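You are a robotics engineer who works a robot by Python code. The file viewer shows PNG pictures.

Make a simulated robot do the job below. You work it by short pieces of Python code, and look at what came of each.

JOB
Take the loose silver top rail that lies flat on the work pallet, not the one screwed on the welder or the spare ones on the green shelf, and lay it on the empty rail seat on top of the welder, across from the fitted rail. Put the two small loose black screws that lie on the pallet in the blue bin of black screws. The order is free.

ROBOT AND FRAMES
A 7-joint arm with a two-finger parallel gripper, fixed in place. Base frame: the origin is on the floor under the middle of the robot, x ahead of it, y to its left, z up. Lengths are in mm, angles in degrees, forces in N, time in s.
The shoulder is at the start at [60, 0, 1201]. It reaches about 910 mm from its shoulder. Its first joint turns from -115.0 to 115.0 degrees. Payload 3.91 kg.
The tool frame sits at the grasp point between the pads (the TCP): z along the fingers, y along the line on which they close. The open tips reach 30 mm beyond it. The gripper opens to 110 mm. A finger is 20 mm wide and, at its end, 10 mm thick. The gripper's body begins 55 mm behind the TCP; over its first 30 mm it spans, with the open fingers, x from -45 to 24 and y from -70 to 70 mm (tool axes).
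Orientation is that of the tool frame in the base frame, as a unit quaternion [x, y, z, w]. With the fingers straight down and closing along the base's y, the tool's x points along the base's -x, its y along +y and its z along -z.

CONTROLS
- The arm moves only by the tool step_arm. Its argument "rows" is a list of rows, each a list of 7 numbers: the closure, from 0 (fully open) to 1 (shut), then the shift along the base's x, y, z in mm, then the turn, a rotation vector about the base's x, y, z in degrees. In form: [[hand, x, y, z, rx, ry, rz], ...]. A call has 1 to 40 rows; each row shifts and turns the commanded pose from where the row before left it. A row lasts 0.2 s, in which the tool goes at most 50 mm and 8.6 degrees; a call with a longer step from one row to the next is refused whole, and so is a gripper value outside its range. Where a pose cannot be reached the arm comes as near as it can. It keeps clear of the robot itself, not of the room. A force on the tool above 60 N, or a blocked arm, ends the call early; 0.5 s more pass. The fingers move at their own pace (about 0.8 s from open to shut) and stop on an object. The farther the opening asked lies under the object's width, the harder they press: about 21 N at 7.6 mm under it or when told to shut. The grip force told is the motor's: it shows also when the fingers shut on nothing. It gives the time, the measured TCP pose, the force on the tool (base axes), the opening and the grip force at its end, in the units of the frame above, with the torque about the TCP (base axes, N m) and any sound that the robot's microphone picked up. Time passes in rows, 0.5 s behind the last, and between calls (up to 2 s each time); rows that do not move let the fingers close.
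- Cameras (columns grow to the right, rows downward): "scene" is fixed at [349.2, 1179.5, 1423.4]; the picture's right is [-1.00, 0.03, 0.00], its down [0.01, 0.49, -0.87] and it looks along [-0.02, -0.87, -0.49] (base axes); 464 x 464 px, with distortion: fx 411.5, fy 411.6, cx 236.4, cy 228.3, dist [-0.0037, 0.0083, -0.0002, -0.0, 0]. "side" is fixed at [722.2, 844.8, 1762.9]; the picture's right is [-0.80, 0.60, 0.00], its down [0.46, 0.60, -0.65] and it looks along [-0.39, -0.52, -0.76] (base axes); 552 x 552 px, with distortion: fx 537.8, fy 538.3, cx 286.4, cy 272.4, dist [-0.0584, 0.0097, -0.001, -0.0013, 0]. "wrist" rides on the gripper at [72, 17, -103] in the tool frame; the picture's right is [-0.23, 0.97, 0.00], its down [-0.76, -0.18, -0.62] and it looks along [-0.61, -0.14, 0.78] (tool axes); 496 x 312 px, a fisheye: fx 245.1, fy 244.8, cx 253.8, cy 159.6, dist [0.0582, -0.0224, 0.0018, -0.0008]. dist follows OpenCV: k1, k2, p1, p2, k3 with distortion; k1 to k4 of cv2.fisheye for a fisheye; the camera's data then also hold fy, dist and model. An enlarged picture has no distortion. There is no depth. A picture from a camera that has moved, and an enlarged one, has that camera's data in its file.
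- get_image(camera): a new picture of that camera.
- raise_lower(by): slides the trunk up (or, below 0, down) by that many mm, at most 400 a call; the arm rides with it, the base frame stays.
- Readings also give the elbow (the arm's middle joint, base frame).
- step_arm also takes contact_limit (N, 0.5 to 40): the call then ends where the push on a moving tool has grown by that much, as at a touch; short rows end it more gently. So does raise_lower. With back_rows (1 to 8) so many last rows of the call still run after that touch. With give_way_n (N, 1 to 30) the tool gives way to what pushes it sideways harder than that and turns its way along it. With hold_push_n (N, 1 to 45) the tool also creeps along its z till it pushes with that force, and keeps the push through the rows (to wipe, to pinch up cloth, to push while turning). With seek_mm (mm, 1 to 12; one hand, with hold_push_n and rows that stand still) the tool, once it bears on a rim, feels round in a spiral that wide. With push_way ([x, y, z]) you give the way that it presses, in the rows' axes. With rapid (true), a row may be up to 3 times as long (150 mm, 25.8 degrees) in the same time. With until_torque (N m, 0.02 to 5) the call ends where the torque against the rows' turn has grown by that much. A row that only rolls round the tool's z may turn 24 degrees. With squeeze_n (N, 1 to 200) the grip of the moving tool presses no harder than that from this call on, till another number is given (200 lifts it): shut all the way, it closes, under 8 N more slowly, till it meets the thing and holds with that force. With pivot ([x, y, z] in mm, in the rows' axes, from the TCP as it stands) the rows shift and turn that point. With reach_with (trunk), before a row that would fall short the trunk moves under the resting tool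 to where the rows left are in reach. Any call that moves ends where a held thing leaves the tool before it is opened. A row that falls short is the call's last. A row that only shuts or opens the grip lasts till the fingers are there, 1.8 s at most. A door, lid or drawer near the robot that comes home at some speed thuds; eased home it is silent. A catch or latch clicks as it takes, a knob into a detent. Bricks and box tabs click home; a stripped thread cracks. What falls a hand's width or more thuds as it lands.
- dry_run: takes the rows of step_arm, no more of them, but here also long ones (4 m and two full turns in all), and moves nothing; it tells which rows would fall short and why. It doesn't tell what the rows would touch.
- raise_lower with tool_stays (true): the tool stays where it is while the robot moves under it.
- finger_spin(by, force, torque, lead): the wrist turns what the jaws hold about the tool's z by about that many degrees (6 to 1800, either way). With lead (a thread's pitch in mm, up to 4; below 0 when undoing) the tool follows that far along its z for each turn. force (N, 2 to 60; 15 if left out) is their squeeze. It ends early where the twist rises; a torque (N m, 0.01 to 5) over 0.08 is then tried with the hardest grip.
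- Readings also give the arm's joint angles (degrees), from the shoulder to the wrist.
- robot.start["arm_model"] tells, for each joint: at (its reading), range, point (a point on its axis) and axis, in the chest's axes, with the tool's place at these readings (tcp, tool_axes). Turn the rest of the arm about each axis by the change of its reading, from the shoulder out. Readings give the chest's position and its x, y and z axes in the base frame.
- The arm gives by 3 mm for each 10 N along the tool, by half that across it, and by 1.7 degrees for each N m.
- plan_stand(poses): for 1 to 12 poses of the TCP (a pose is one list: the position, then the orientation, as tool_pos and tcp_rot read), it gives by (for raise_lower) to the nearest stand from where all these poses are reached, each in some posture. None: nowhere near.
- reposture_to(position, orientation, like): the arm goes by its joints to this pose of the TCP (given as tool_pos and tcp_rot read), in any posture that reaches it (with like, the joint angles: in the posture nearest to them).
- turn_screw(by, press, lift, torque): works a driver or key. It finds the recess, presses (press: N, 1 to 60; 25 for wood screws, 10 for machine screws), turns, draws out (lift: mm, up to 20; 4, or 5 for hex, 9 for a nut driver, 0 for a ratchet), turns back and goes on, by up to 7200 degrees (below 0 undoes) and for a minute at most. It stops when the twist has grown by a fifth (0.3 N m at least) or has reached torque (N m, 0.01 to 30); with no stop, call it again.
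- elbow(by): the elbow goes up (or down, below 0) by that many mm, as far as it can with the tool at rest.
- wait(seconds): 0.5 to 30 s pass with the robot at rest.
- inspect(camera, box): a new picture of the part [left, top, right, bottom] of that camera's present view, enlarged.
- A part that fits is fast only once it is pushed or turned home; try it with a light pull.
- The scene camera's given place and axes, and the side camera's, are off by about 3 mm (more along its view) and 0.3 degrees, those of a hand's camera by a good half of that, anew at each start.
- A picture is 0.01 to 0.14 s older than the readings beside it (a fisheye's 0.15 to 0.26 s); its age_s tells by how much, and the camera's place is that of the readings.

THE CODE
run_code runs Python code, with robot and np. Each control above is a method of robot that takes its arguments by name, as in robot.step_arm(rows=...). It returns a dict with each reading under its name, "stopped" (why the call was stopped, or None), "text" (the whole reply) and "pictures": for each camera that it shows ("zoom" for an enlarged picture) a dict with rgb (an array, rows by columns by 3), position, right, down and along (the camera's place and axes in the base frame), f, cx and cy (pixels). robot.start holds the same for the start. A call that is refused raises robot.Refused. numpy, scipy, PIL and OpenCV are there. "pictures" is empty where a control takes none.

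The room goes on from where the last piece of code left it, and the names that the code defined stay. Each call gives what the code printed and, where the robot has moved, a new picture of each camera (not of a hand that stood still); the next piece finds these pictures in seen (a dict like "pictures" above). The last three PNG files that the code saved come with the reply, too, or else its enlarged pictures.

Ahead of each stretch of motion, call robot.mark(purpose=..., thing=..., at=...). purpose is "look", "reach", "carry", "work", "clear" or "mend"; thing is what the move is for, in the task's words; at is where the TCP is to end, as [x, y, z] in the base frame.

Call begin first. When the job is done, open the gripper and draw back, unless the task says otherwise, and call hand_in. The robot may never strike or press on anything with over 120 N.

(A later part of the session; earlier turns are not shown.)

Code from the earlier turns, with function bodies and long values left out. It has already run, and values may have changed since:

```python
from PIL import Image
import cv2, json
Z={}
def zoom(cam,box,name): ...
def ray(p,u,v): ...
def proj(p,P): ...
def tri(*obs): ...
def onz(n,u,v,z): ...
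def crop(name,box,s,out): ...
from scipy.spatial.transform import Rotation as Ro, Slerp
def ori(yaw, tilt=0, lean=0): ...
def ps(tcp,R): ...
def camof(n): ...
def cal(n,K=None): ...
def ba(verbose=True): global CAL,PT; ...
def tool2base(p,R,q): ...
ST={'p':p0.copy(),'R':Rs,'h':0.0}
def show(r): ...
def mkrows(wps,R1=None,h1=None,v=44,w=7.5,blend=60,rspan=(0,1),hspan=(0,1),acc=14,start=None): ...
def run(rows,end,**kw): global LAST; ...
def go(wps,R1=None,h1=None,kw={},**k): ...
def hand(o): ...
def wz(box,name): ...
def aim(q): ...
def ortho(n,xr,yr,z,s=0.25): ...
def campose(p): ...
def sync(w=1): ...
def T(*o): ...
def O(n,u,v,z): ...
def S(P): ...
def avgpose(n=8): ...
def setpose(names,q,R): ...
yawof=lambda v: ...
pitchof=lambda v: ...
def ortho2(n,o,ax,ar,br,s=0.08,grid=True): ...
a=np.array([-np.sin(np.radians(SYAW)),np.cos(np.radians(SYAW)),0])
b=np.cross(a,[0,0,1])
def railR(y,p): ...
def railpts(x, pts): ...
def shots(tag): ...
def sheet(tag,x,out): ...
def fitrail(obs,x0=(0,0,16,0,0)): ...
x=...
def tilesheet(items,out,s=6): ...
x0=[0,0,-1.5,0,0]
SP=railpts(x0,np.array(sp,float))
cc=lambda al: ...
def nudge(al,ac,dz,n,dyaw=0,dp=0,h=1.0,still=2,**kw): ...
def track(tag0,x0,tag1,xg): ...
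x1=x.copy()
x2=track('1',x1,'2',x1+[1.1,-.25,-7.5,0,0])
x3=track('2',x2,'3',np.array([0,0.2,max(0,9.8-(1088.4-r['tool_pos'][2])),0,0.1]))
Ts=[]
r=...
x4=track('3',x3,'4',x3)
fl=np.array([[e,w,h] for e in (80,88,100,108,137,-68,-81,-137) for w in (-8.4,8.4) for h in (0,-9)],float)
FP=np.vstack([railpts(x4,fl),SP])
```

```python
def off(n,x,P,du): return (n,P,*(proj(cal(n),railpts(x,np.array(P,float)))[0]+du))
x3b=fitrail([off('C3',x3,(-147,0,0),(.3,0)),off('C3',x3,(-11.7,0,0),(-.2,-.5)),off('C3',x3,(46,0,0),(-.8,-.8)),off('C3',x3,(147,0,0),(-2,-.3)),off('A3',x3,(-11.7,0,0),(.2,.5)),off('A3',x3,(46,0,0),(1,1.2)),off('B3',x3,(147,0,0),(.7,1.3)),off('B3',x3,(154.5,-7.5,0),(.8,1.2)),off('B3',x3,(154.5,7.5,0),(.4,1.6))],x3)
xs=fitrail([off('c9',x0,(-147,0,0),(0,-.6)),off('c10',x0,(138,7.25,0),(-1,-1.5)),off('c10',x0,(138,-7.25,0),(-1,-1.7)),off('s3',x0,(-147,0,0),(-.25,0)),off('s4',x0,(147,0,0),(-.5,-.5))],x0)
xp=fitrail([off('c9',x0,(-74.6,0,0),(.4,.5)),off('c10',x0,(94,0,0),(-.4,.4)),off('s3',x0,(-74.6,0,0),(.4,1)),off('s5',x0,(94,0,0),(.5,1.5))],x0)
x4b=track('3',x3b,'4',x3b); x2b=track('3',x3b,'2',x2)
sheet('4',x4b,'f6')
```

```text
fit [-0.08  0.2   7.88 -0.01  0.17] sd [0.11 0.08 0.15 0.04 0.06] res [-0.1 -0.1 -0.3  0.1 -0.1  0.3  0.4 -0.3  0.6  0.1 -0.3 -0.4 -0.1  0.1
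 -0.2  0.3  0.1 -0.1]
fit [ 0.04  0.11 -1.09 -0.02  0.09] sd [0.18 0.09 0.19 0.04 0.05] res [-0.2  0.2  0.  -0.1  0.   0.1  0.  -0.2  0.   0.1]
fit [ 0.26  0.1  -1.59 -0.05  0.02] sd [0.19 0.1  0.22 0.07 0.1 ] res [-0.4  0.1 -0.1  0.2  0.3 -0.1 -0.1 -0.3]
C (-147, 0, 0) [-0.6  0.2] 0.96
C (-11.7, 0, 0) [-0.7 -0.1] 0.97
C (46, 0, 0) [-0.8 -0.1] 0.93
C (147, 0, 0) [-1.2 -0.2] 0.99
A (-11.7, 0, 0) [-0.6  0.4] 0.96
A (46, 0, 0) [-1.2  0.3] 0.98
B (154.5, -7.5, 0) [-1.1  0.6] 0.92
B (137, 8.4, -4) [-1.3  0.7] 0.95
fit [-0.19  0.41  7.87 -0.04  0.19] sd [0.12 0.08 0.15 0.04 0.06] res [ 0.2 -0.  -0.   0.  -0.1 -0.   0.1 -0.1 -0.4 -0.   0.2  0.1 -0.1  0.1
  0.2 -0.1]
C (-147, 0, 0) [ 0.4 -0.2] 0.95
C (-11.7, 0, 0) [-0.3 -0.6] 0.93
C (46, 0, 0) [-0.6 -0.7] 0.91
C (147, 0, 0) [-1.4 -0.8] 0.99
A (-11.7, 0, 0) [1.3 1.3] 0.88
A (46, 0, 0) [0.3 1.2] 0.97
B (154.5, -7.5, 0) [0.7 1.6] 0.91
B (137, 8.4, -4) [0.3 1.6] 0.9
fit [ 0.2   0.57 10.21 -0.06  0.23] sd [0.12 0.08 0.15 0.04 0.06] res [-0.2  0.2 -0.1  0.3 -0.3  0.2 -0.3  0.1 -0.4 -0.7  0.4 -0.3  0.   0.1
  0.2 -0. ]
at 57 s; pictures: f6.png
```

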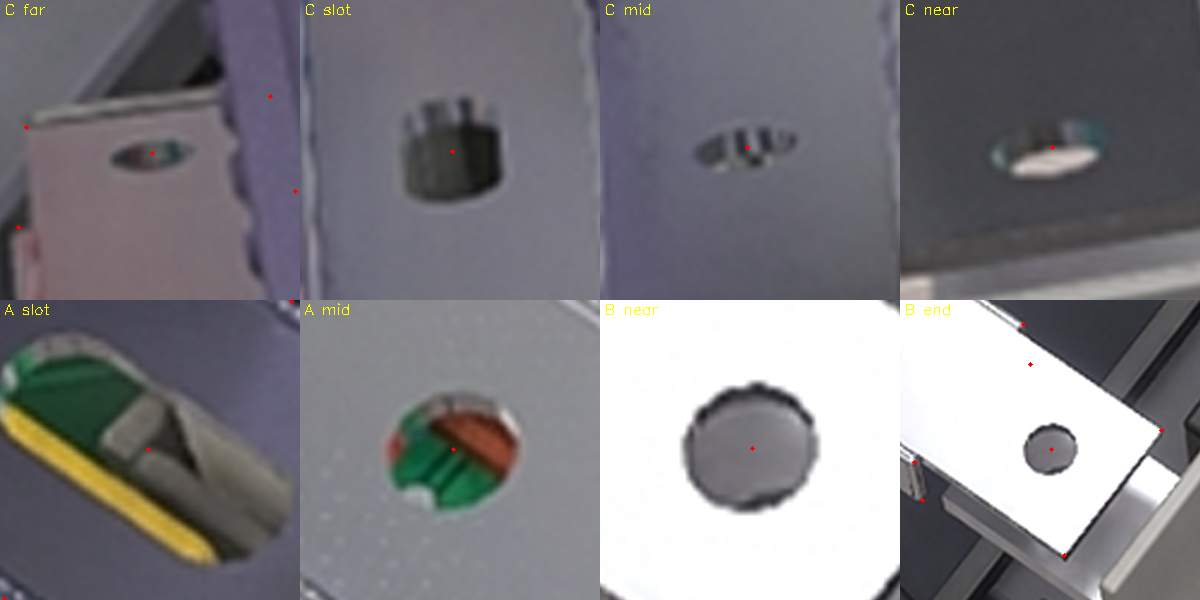

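```python
dv=0.25*a-0.35*b
rows=[[1.0,float(dv[0]),float(dv[1]),-0.2,0,0,0]]+[[1.0,0,0,-1.05,0,0,0]]*8+[[1.0,0,0,0,0,0,0]]*3
r=run(rows,{'p':ST['p']+dv+[0,0,-8.6]},contact_limit=4)
shots('5'); x5=track('4',x4b,'5',np.array([0,0.1,max(0.4,7.9-(1086.1-r['tool_pos'][2])),0,0.15])); sheet('5',x5,'f7')
Image.fromarray(Z['B5']['rgb']).save('B5.png'); wz([200,60,310,170],'w29')
```

```text
{'stopped': "stopped in row 5: the force on the tool changed by as much as was asked; the commanded pose now lies on the row's line, as far along as the tool got", 'time_s': 58.5, 'tool_pos': [649.9, 388.3, 1083.2], 'tcp_rot': [0.793, -0.574, -0.164, -0.118], 'ft_force': [-0.9, 0.6, -1.2], 'wrist_torque': [-0.02, 0.02, -0.05], 'opening': 16.9, 'gripper_force': 21.1, 'joint angles': [-14.4, 76.5, 59.5, 32.1, -35.3, 77.5, -69.5], 'elbow': [420.2, 129.9, 1269.4], 'chest position': [-0.1, 0.4, 1200.3]}
cmd [ 649.9  388.3 1083.2] err [0. 0. 0.] [0. 0. 0.]
C (-147, 0, 0) [ 1.4 -2.1] 0.96
C (-11.7, 0, 0) [ 0.8 -3.2] 0.94
C (46, 0, 0) [ 1.2 -3.6] 0.86
C (147, 0, 0) [-0.4 -4.6] 0.96
A (-11.7, 0, 0) [-3.2 -5.2] 0.95
A (46, 0, 0) [-2.6 -4.8] 0.97
B (154.5, -7.5, 0) [-3.1 -4.6] 0.98
B (137, 8.4, -4) [-2.8 -4.8] 0.96
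fit [-1.03 -0.32  5.69 -0.08  0.23] sd [0.12 0.09 0.15 0.04 0.07] res [-0.1 -0.3  0.1  0.  -0.6 -0.1  0.5 -0.   0.9  0.5 -0.1 -0.1 -0.2 -0.1
 -0.5 -0.1]
w29 (496, 496, 3) {'position': array([ 668.8,  281.8, 1150. ]), 'right': array([-0.9901, -0.1056,  0.0919]), 'down': array([0.0291, 0.4866, 0.8732]), 'along': array([-0.1369,  0.8673, -0.4786]), 'f': 1038.9, 'cx': 242.2, 'cy': 450.7, 'age_s': 0.217}
at 59 s; pictures: scene, wrist, side, f7.png, B5.png, w29.png
```

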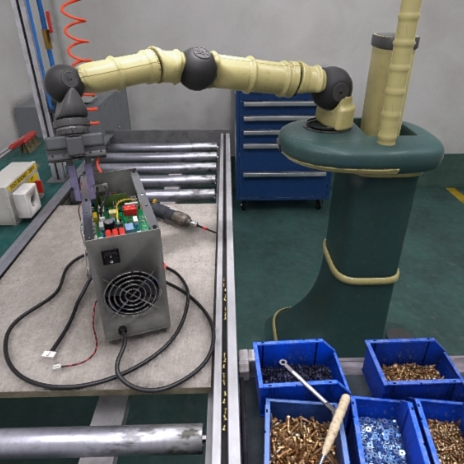

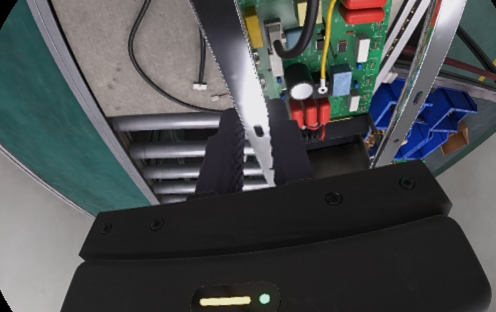

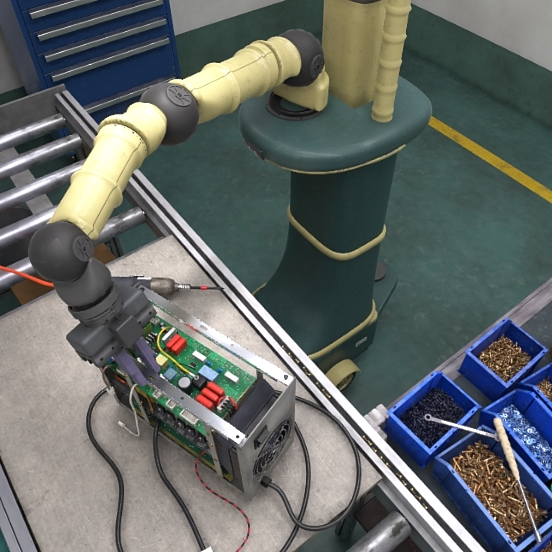

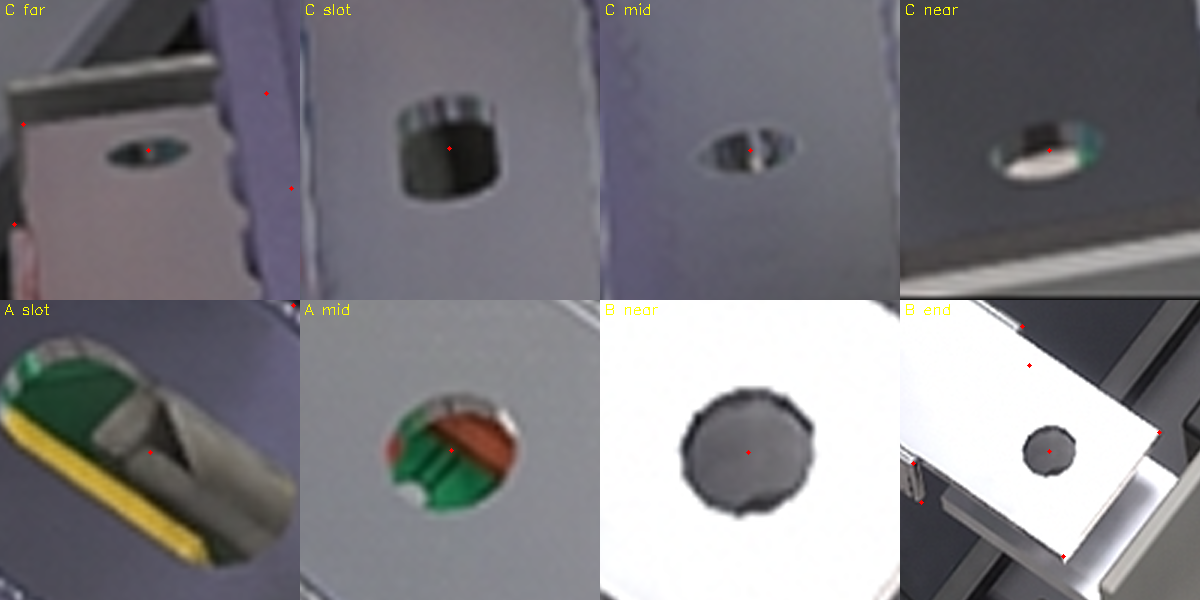

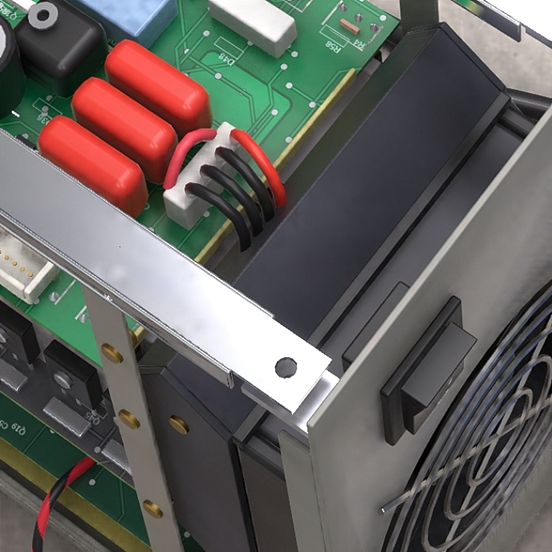

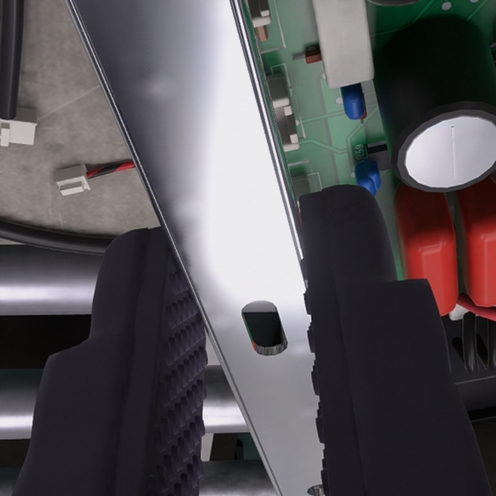

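```python
r=robot.wait(seconds=1.0); show(r); LAST=r
shots('6'); x6=track('4',x4b,'6',x5)
```

```text
{'stopped': None, 'time_s': 59.6, 'tool_pos': [650.0, 389.5, 1084.4], 'tcp_rot': [0.793, -0.574, -0.163, -0.118], 'ft_force': [0.4, 0.5, -1.1], 'wrist_torque': [-0.06, -0.04, 0.05], 'opening': 16.9, 'gripper_force': 21.6, 'joint angles': [-14.7, 76.6, 59.5, 31.8, -35.3, 77.6, -69.6], 'elbow': [420.3, 128.4, 1272.9], 'chest position': [0.2, 0.4, 1200.3]}
mean force: [-0.08, 0.16, -1.0]
C (-147, 0, 0) [-1.7 -0.2] 0.97
C (-11.7, 0, 0) [-1.6  0.2] 0.94
C (46, 0, 0) [-1.4  0.4] 0.91
C (147, 0, 0) [-1.3  0.8] 0.95
A (-11.7, 0, 0) [1.3 2.1] 0.86
A (46, 0, 0) [1.3 2.3] 0.92
B (154.5, -7.5, 0) [1.3 2.4] 0.82
B (137, 8.4, -4) [1.4 2.3] 0.89
fit [-0.26  0.09  6.03 -0.06  0.21] sd [0.12 0.08 0.15 0.04 0.07] res [ 0.2  0.1  0.2 -0.   0.1 -0.1  0.  -0.1 -0.5  0.1 -0.2 -0.1  0.3  0.1
  0.1  0.2]
at 60 s; pictures: scene, wrist, side, 249_zoom.png, 250_zoom.png, 251_zoom.png
```

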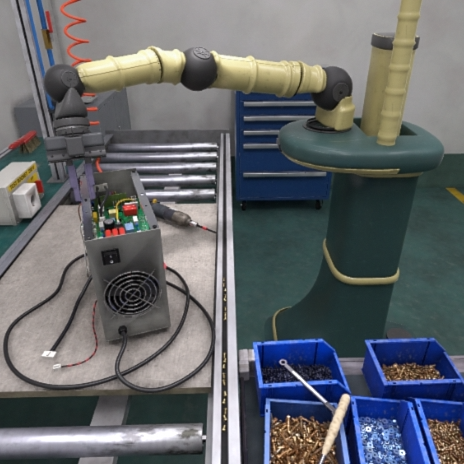

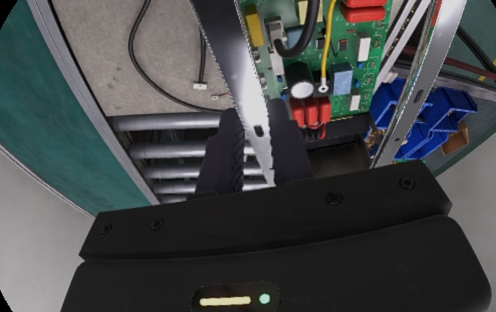

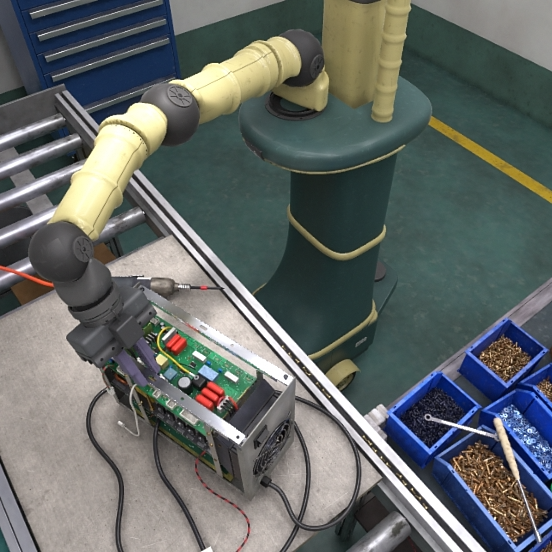

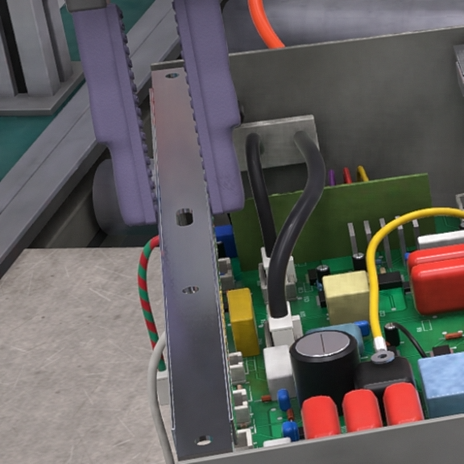

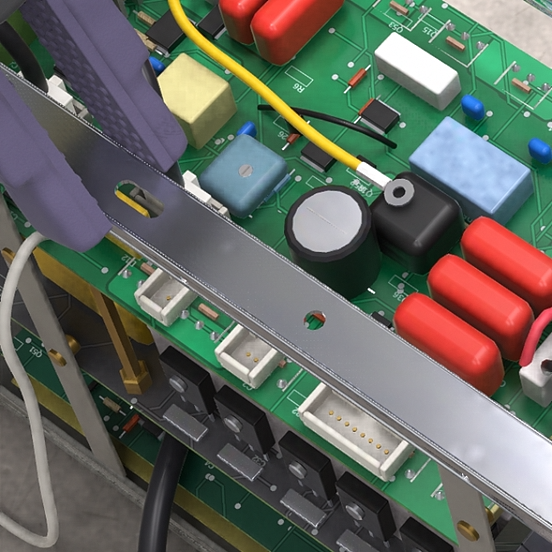

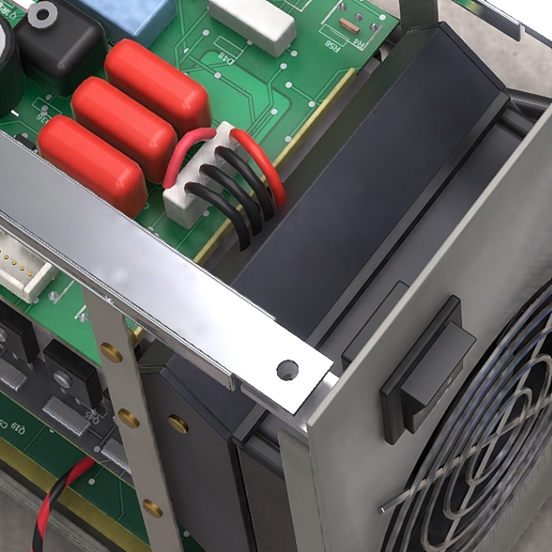

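```python
ST['p']=np.array(LAST['tool_pos'])
r=nudge(0.3,0.0,-6.0,6,still=5,contact_limit=10)
shots('7'); x7=track('6',x6,'7',np.array([0,0.1,max(0.4,6.0-(1084.3-r['tool_pos'][2])),0,0.15])); sheet('7',x7,'f8')
Image.fromarray(Z['B7']['rgb']).save('B7.png'); Image.fromarray(Z['C7']['rgb']).save('C7.png')
```

```text
{'stopped': None, 'time_s': 62.0, 'tool_pos': [648.4, 389.9, 1079.9], 'tcp_rot': [0.794, -0.574, -0.163, -0.118], 'ft_force': [1.8, 0.5, 0.8], 'wrist_torque': [-0.05, -0.08, -0.01], 'opening': 16.9, 'gripper_force': 20.7, 'joint angles': [-14.2, 76.6, 59.3, 33.3, -35.4, 76.5, -69.2], 'elbow': [424.5, 124.0, 1273.3], 'chest position': [0.4, 0.3, 1200.4]}
mean force: [2.19, 0.9, 0.97]
cmd [ 649.9  389.8 1078.4] err [-1.5  0.1  1.5] [-0.08 -0.11  0.05]
C (-147, 0, 0) [2.8 1.1] 0.82
C (-11.7, 0, 0) [2.4 1.4] 0.9
C (46, 0, 0) [2.8 1.6] 0.91
C (147, 0, 0) [2.1 1.2] 0.65
A (-11.7, 0, 0) [ 2.2 -1.4] 0.72
A (46, 0, 0) [ 1.3 -0.9] 0.91
B (154.5, -7.5, 0) [ 1.4 -0.4] 0.35
B (137, 8.4, -4) [ 0.7 -1.6] 0.75
fit [-0.27 -0.62  0.87 -0.08  0.16] sd [0.14 0.09 0.16 0.05 0.07] res [ 0.1  0.2  0.2 -0.2 -0.2 -0.2  0.2  0.1 -0.3  0.2  0.1 -0.3  0.1  0.3]
at 62 s; pictures: scene, wrist, side, f8.png, B7.png, C7.png
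```

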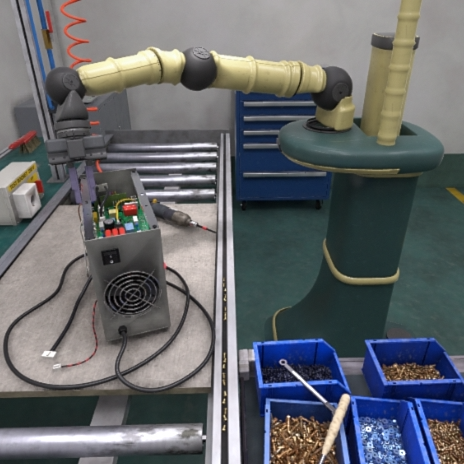

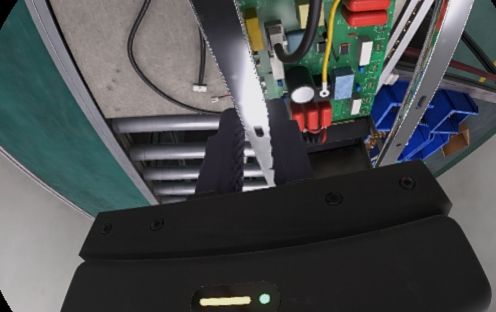

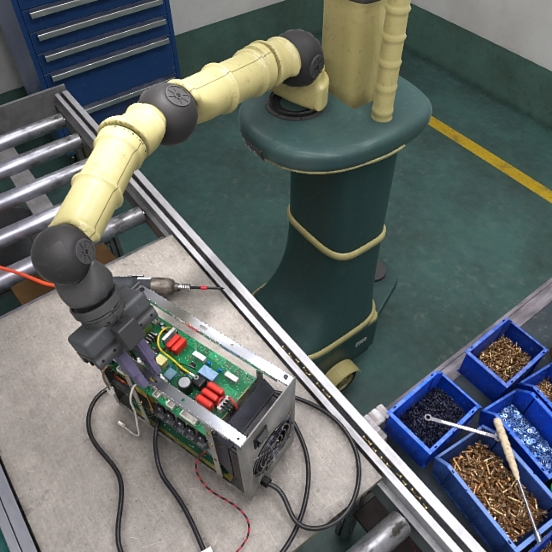

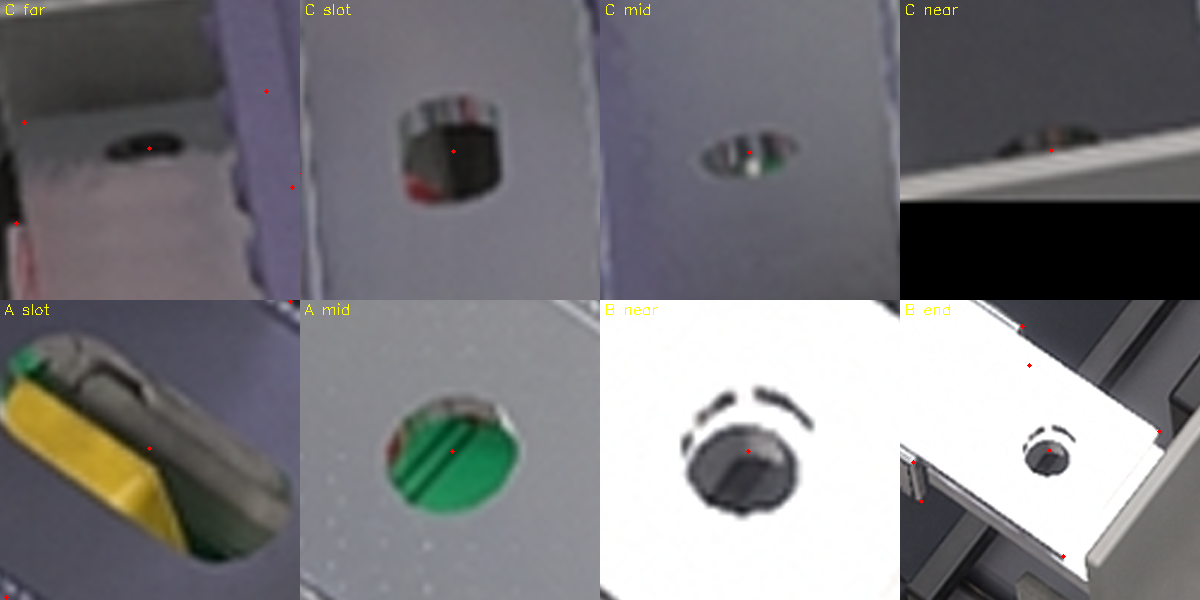

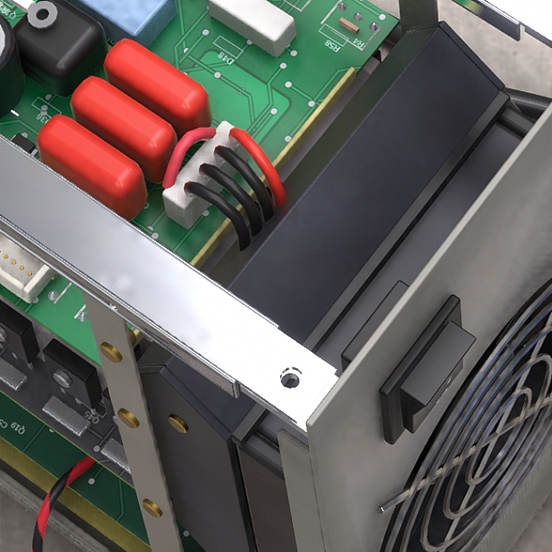

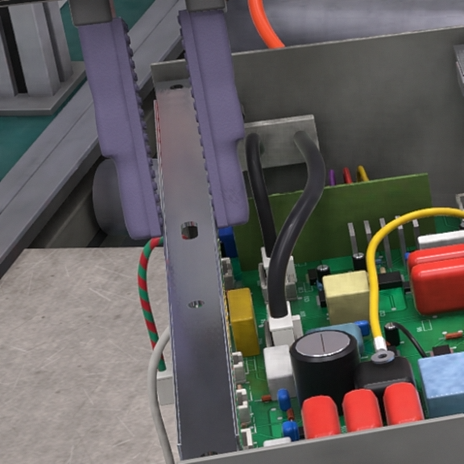

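```python
ST['p']=np.array(LAST['tool_pos'])
robot.mark(purpose='clear',thing='silver top rail, let go on the rail seat',at=[float(v) for v in ST['p']+0.8*b])
dv=0.8*b+0.15*a
rows=[[1.0,float(dv[0]),float(dv[1]),-0.2,0,0,0],[1.0,0,0,0,0,0,0],[hand(31),0,0,0,0,0,0]]
r=run(rows,{'p':ST['p']+dv,'h':hand(31)})
shots('8'); x8=track('7',x7,'8',x7); sheet('8',x8,'f9')
Image.fromarray(Z['C8']['rgb']).save('C8.png'); wz([200,60,310,170],'w30')
```

```text
{'stopped': None, 'time_s': 63.3, 'tool_pos': [651.3, 389.7, 1078.1], 'tcp_rot': [0.793, -0.575, -0.163, -0.118], 'ft_force': [-0.1, -0.1, 0.5], 'wrist_torque': [0.02, -0.02, 0.02], 'opening': 31.0, 'gripper_force': 0.0, 'joint angles': [-14.7, 77.0, 59.2, 32.2, -35.4, 76.9, -69.5], 'elbow': [419.8, 128.1, 1269.9], 'chest position': [-0.3, -0.8, 1200.0]}
mean force: [0.11, -0.13, 2.08]
cmd [ 649.1  390.3 1079.9] err [ 2.2 -0.6 -1.8] [-0.08 -0.08 -0.1 ]
C (-147, 0, 0) [-0.8  0.9] 0.98
C (-11.7, 0, 0) [-0.8  1.2] 0.98
C (46, 0, 0) [-0.8  1.3] 0.94
C (147, 0, 0) [-1.4  1.8] 0.95
A (-11.7, 0, 0) [1.6 2.6] 0.96
A (46, 0, 0) [1.7 2.8] 0.99
B (154.5, -7.5, 0) [2.3 3.4] 0.97
B (137, 8.4, -4) [2.2 3.4] 0.96
fit [ 0.62 -0.3   0.88 -0.1   0.15] sd [0.12 0.09 0.15 0.04 0.07] res [ 0.1 -0.1 -0.  -0.1 -0.1  0.   0.3 -0.1  0.2  0.2  0.2  0.2 -0.2 -0.
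 -0.1 -0.1]
w30 (496, 496, 3) {'position': array([ 667.5,  283. , 1144.2]), 'right': array([-0.9901, -0.107 ,  0.0905]), 'down': array([0.027 , 0.4881, 0.8724]), 'along': array([-0.1374,  0.8663, -0.4803]), 'f': 1038.9, 'cx': 242.2, 'cy': 450.7, 'age_s': 0.21}
at 65 s; pictures: scene, wrist, side, f9.png, C8.png, w30.png
```

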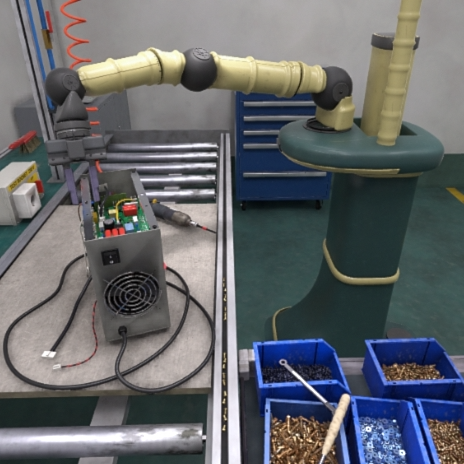

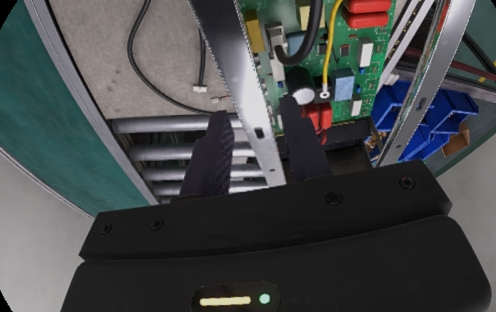

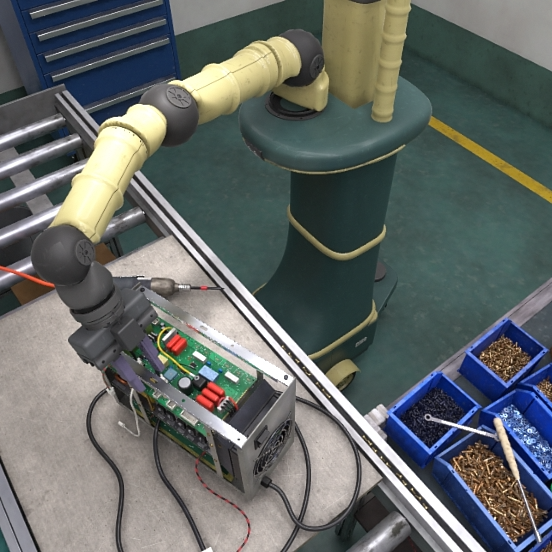

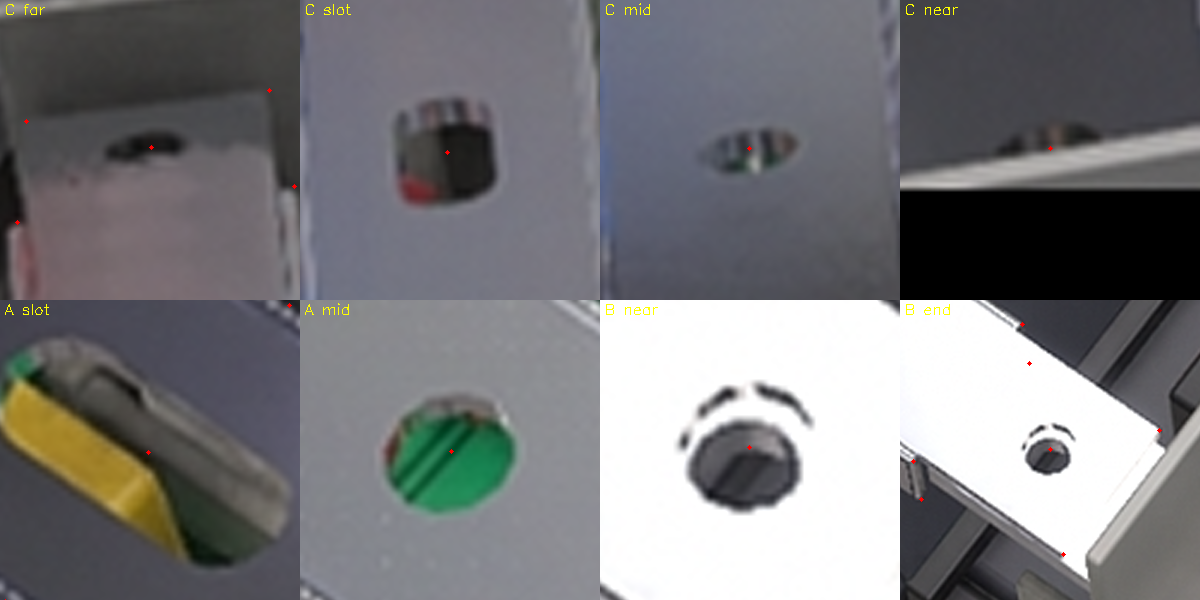

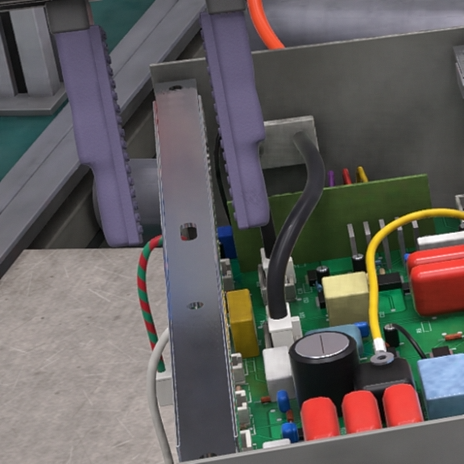

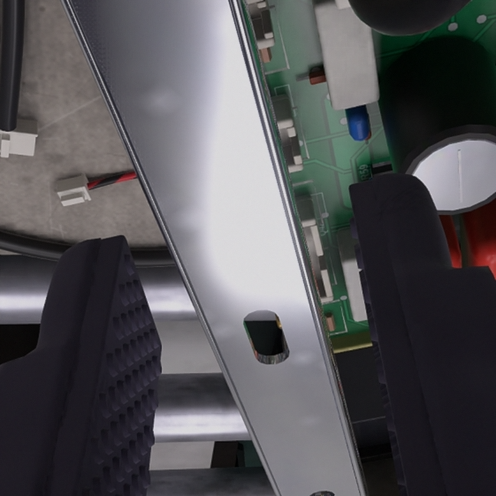

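```python
ST['p']=np.array(LAST['tool_pos'])
robot.mark(purpose='clear',thing='hand away from the rail and the welder',at=[500,250,1230])
up=ST['p']+np.array([0,0,45.])-18*a
r=go([up,[500,250,1230]],h1=0.0,blend=22,hspan=(0.15,0.9),acc=7,v=40)
zoom('side',[70,260,320,510],'e1')
zoom('scene',[60,150,240,340],'e2')
zoom('side',[75,300,167,392],'e3')
```

```text
{'stopped': None, 'time_s': 68.4, 'tool_pos': [496.9, 251.0, 1230.6], 'tcp_rot': [0.793, -0.575, -0.163, -0.117], 'ft_force': [0.2, 0.5, 0.2], 'wrist_torque': [0.04, 0.02, -0.01], 'opening': 110.0, 'gripper_force': 0.0, 'joint angles': [22.0, 45.0, 72.9, 92.7, -24.1, 62.4, -57.6], 'elbow': [335.0, -74.5, 1470.3], 'chest position': [-0.0, 1.3, 1201.4]}
cmd [ 500.  250. 1230.] err [-3.1  1.   0.6] [-0.18 -0.01 -0.09]
e1 (552, 552, 3) {'position': array([ 722.2,  844.8, 1762.9]), 'right': array([-0.797,  0.604,  0.   ]), 'down': array([ 0.4581,  0.6045, -0.6517]), 'along': array([-0.3936, -0.5194, -0.7585]), 'f': 1164.7, 'cx': 477.7, 'cy': 26.8, 'age_s': 0.116}
e2 (464, 464, 3) {'position': array([ 349.2, 1179.5, 1423.4]), 'right': array([-0.9996,  0.0269,  0.    ]), 'down': array([ 0.0133,  0.4932, -0.8698]), 'along': array([-0.0234, -0.8695, -0.4934]), 'f': 1004.8, 'cx': 442.9, 'cy': 191.0, 'age_s': 0.118}
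e3 (552, 552, 3) {'position': array([ 722.2,  844.8, 1762.9]), 'right': array([-0.797,  0.604,  0.   ]), 'down': array([ 0.4581,  0.6045, -0.6517]), 'along': array([-0.3936, -0.5194, -0.7585]), 'f': 3158.0, 'cx': 1254.7, 'cy': -160.5, 'age_s': 0.115}
at 69 s; pictures: scene, wrist, side, e1.png, e2.png, e3.png
```

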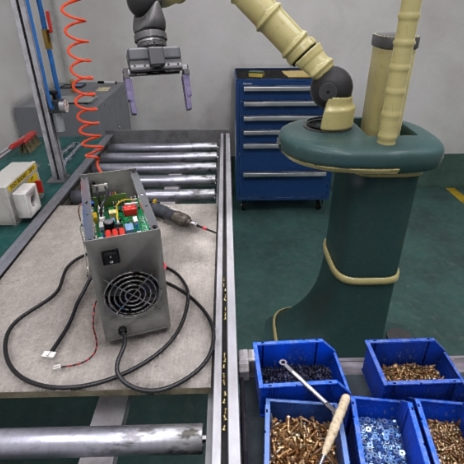

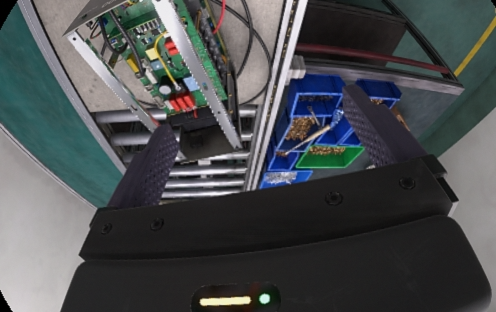

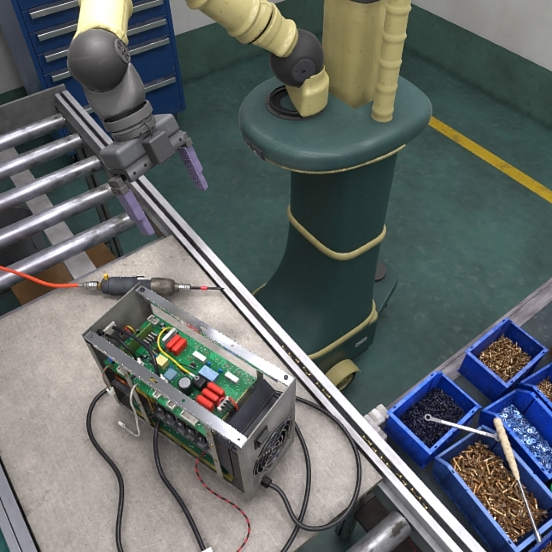

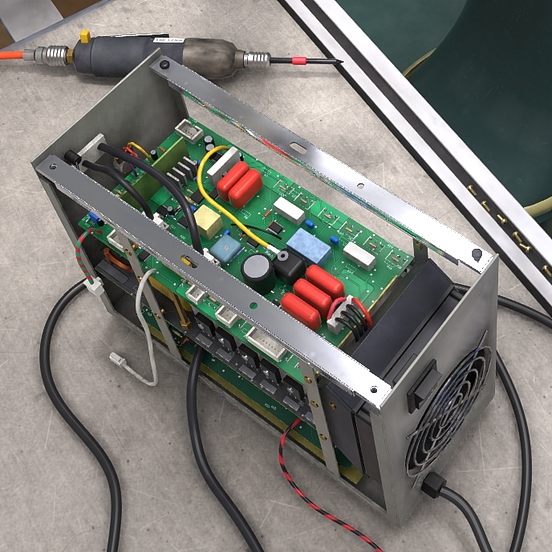

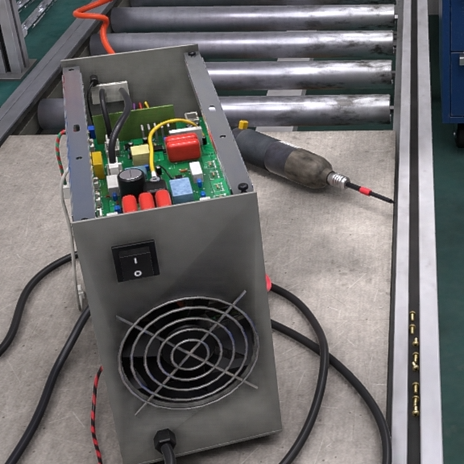

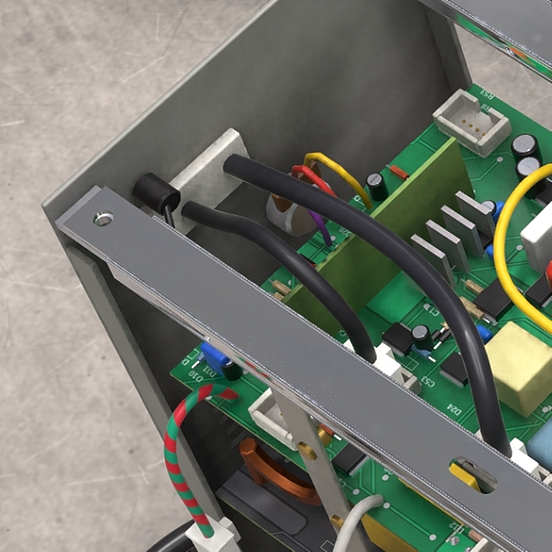

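```python
p=robot.inspect(camera='side',box=[380,360,500,480])['pictures']['zoom']
A_=Z['s7']['rgb'].astype(float);B_=p['rgb'].astype(float)
D=cv2.GaussianBlur(np.abs(cv2.GaussianBlur(A_-B_*A_.mean()/B_.mean(),(0,0),1)).mean(2),(0,0),1.5)
g=lambda im:(255*(im/255)**.6).astype(np.uint8)
sl=np.s_[120:330,170:380]
Image.fromarray(cv2.resize(np.hstack([g(A_[sl]),g(B_[sl]),np.dstack([np.clip(D[sl]*8,0,255).astype(np.uint8)]*3)]),None,fx=2.2,fy=2.2,interpolation=cv2.INTER_CUBIC)).save('bin.png')
```

```text
at 72 s; pictures: bin.png
```

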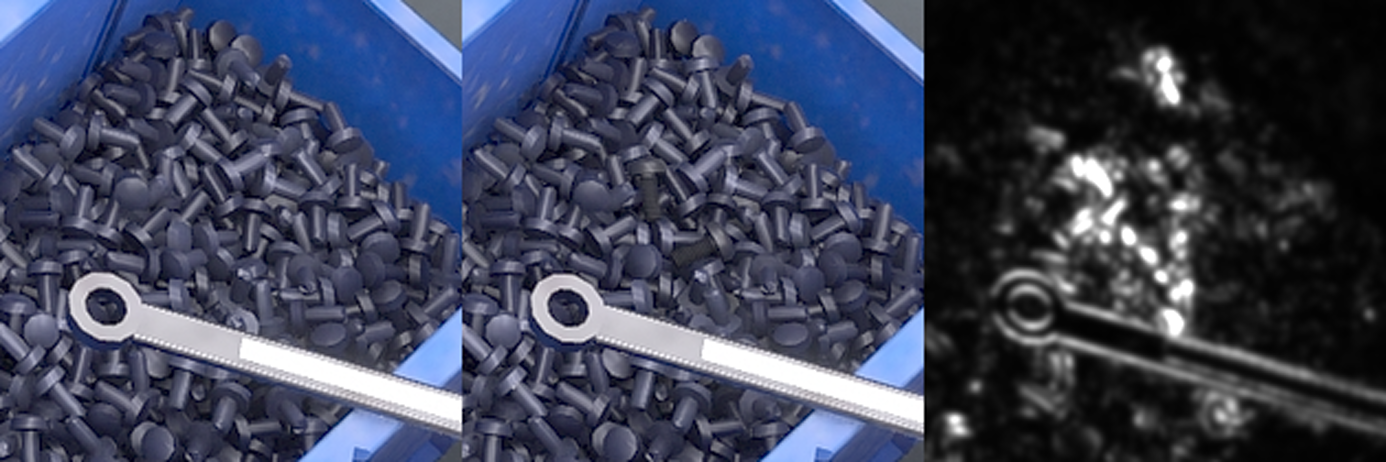

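Request:
hand_in()

```text
Handed in.
```

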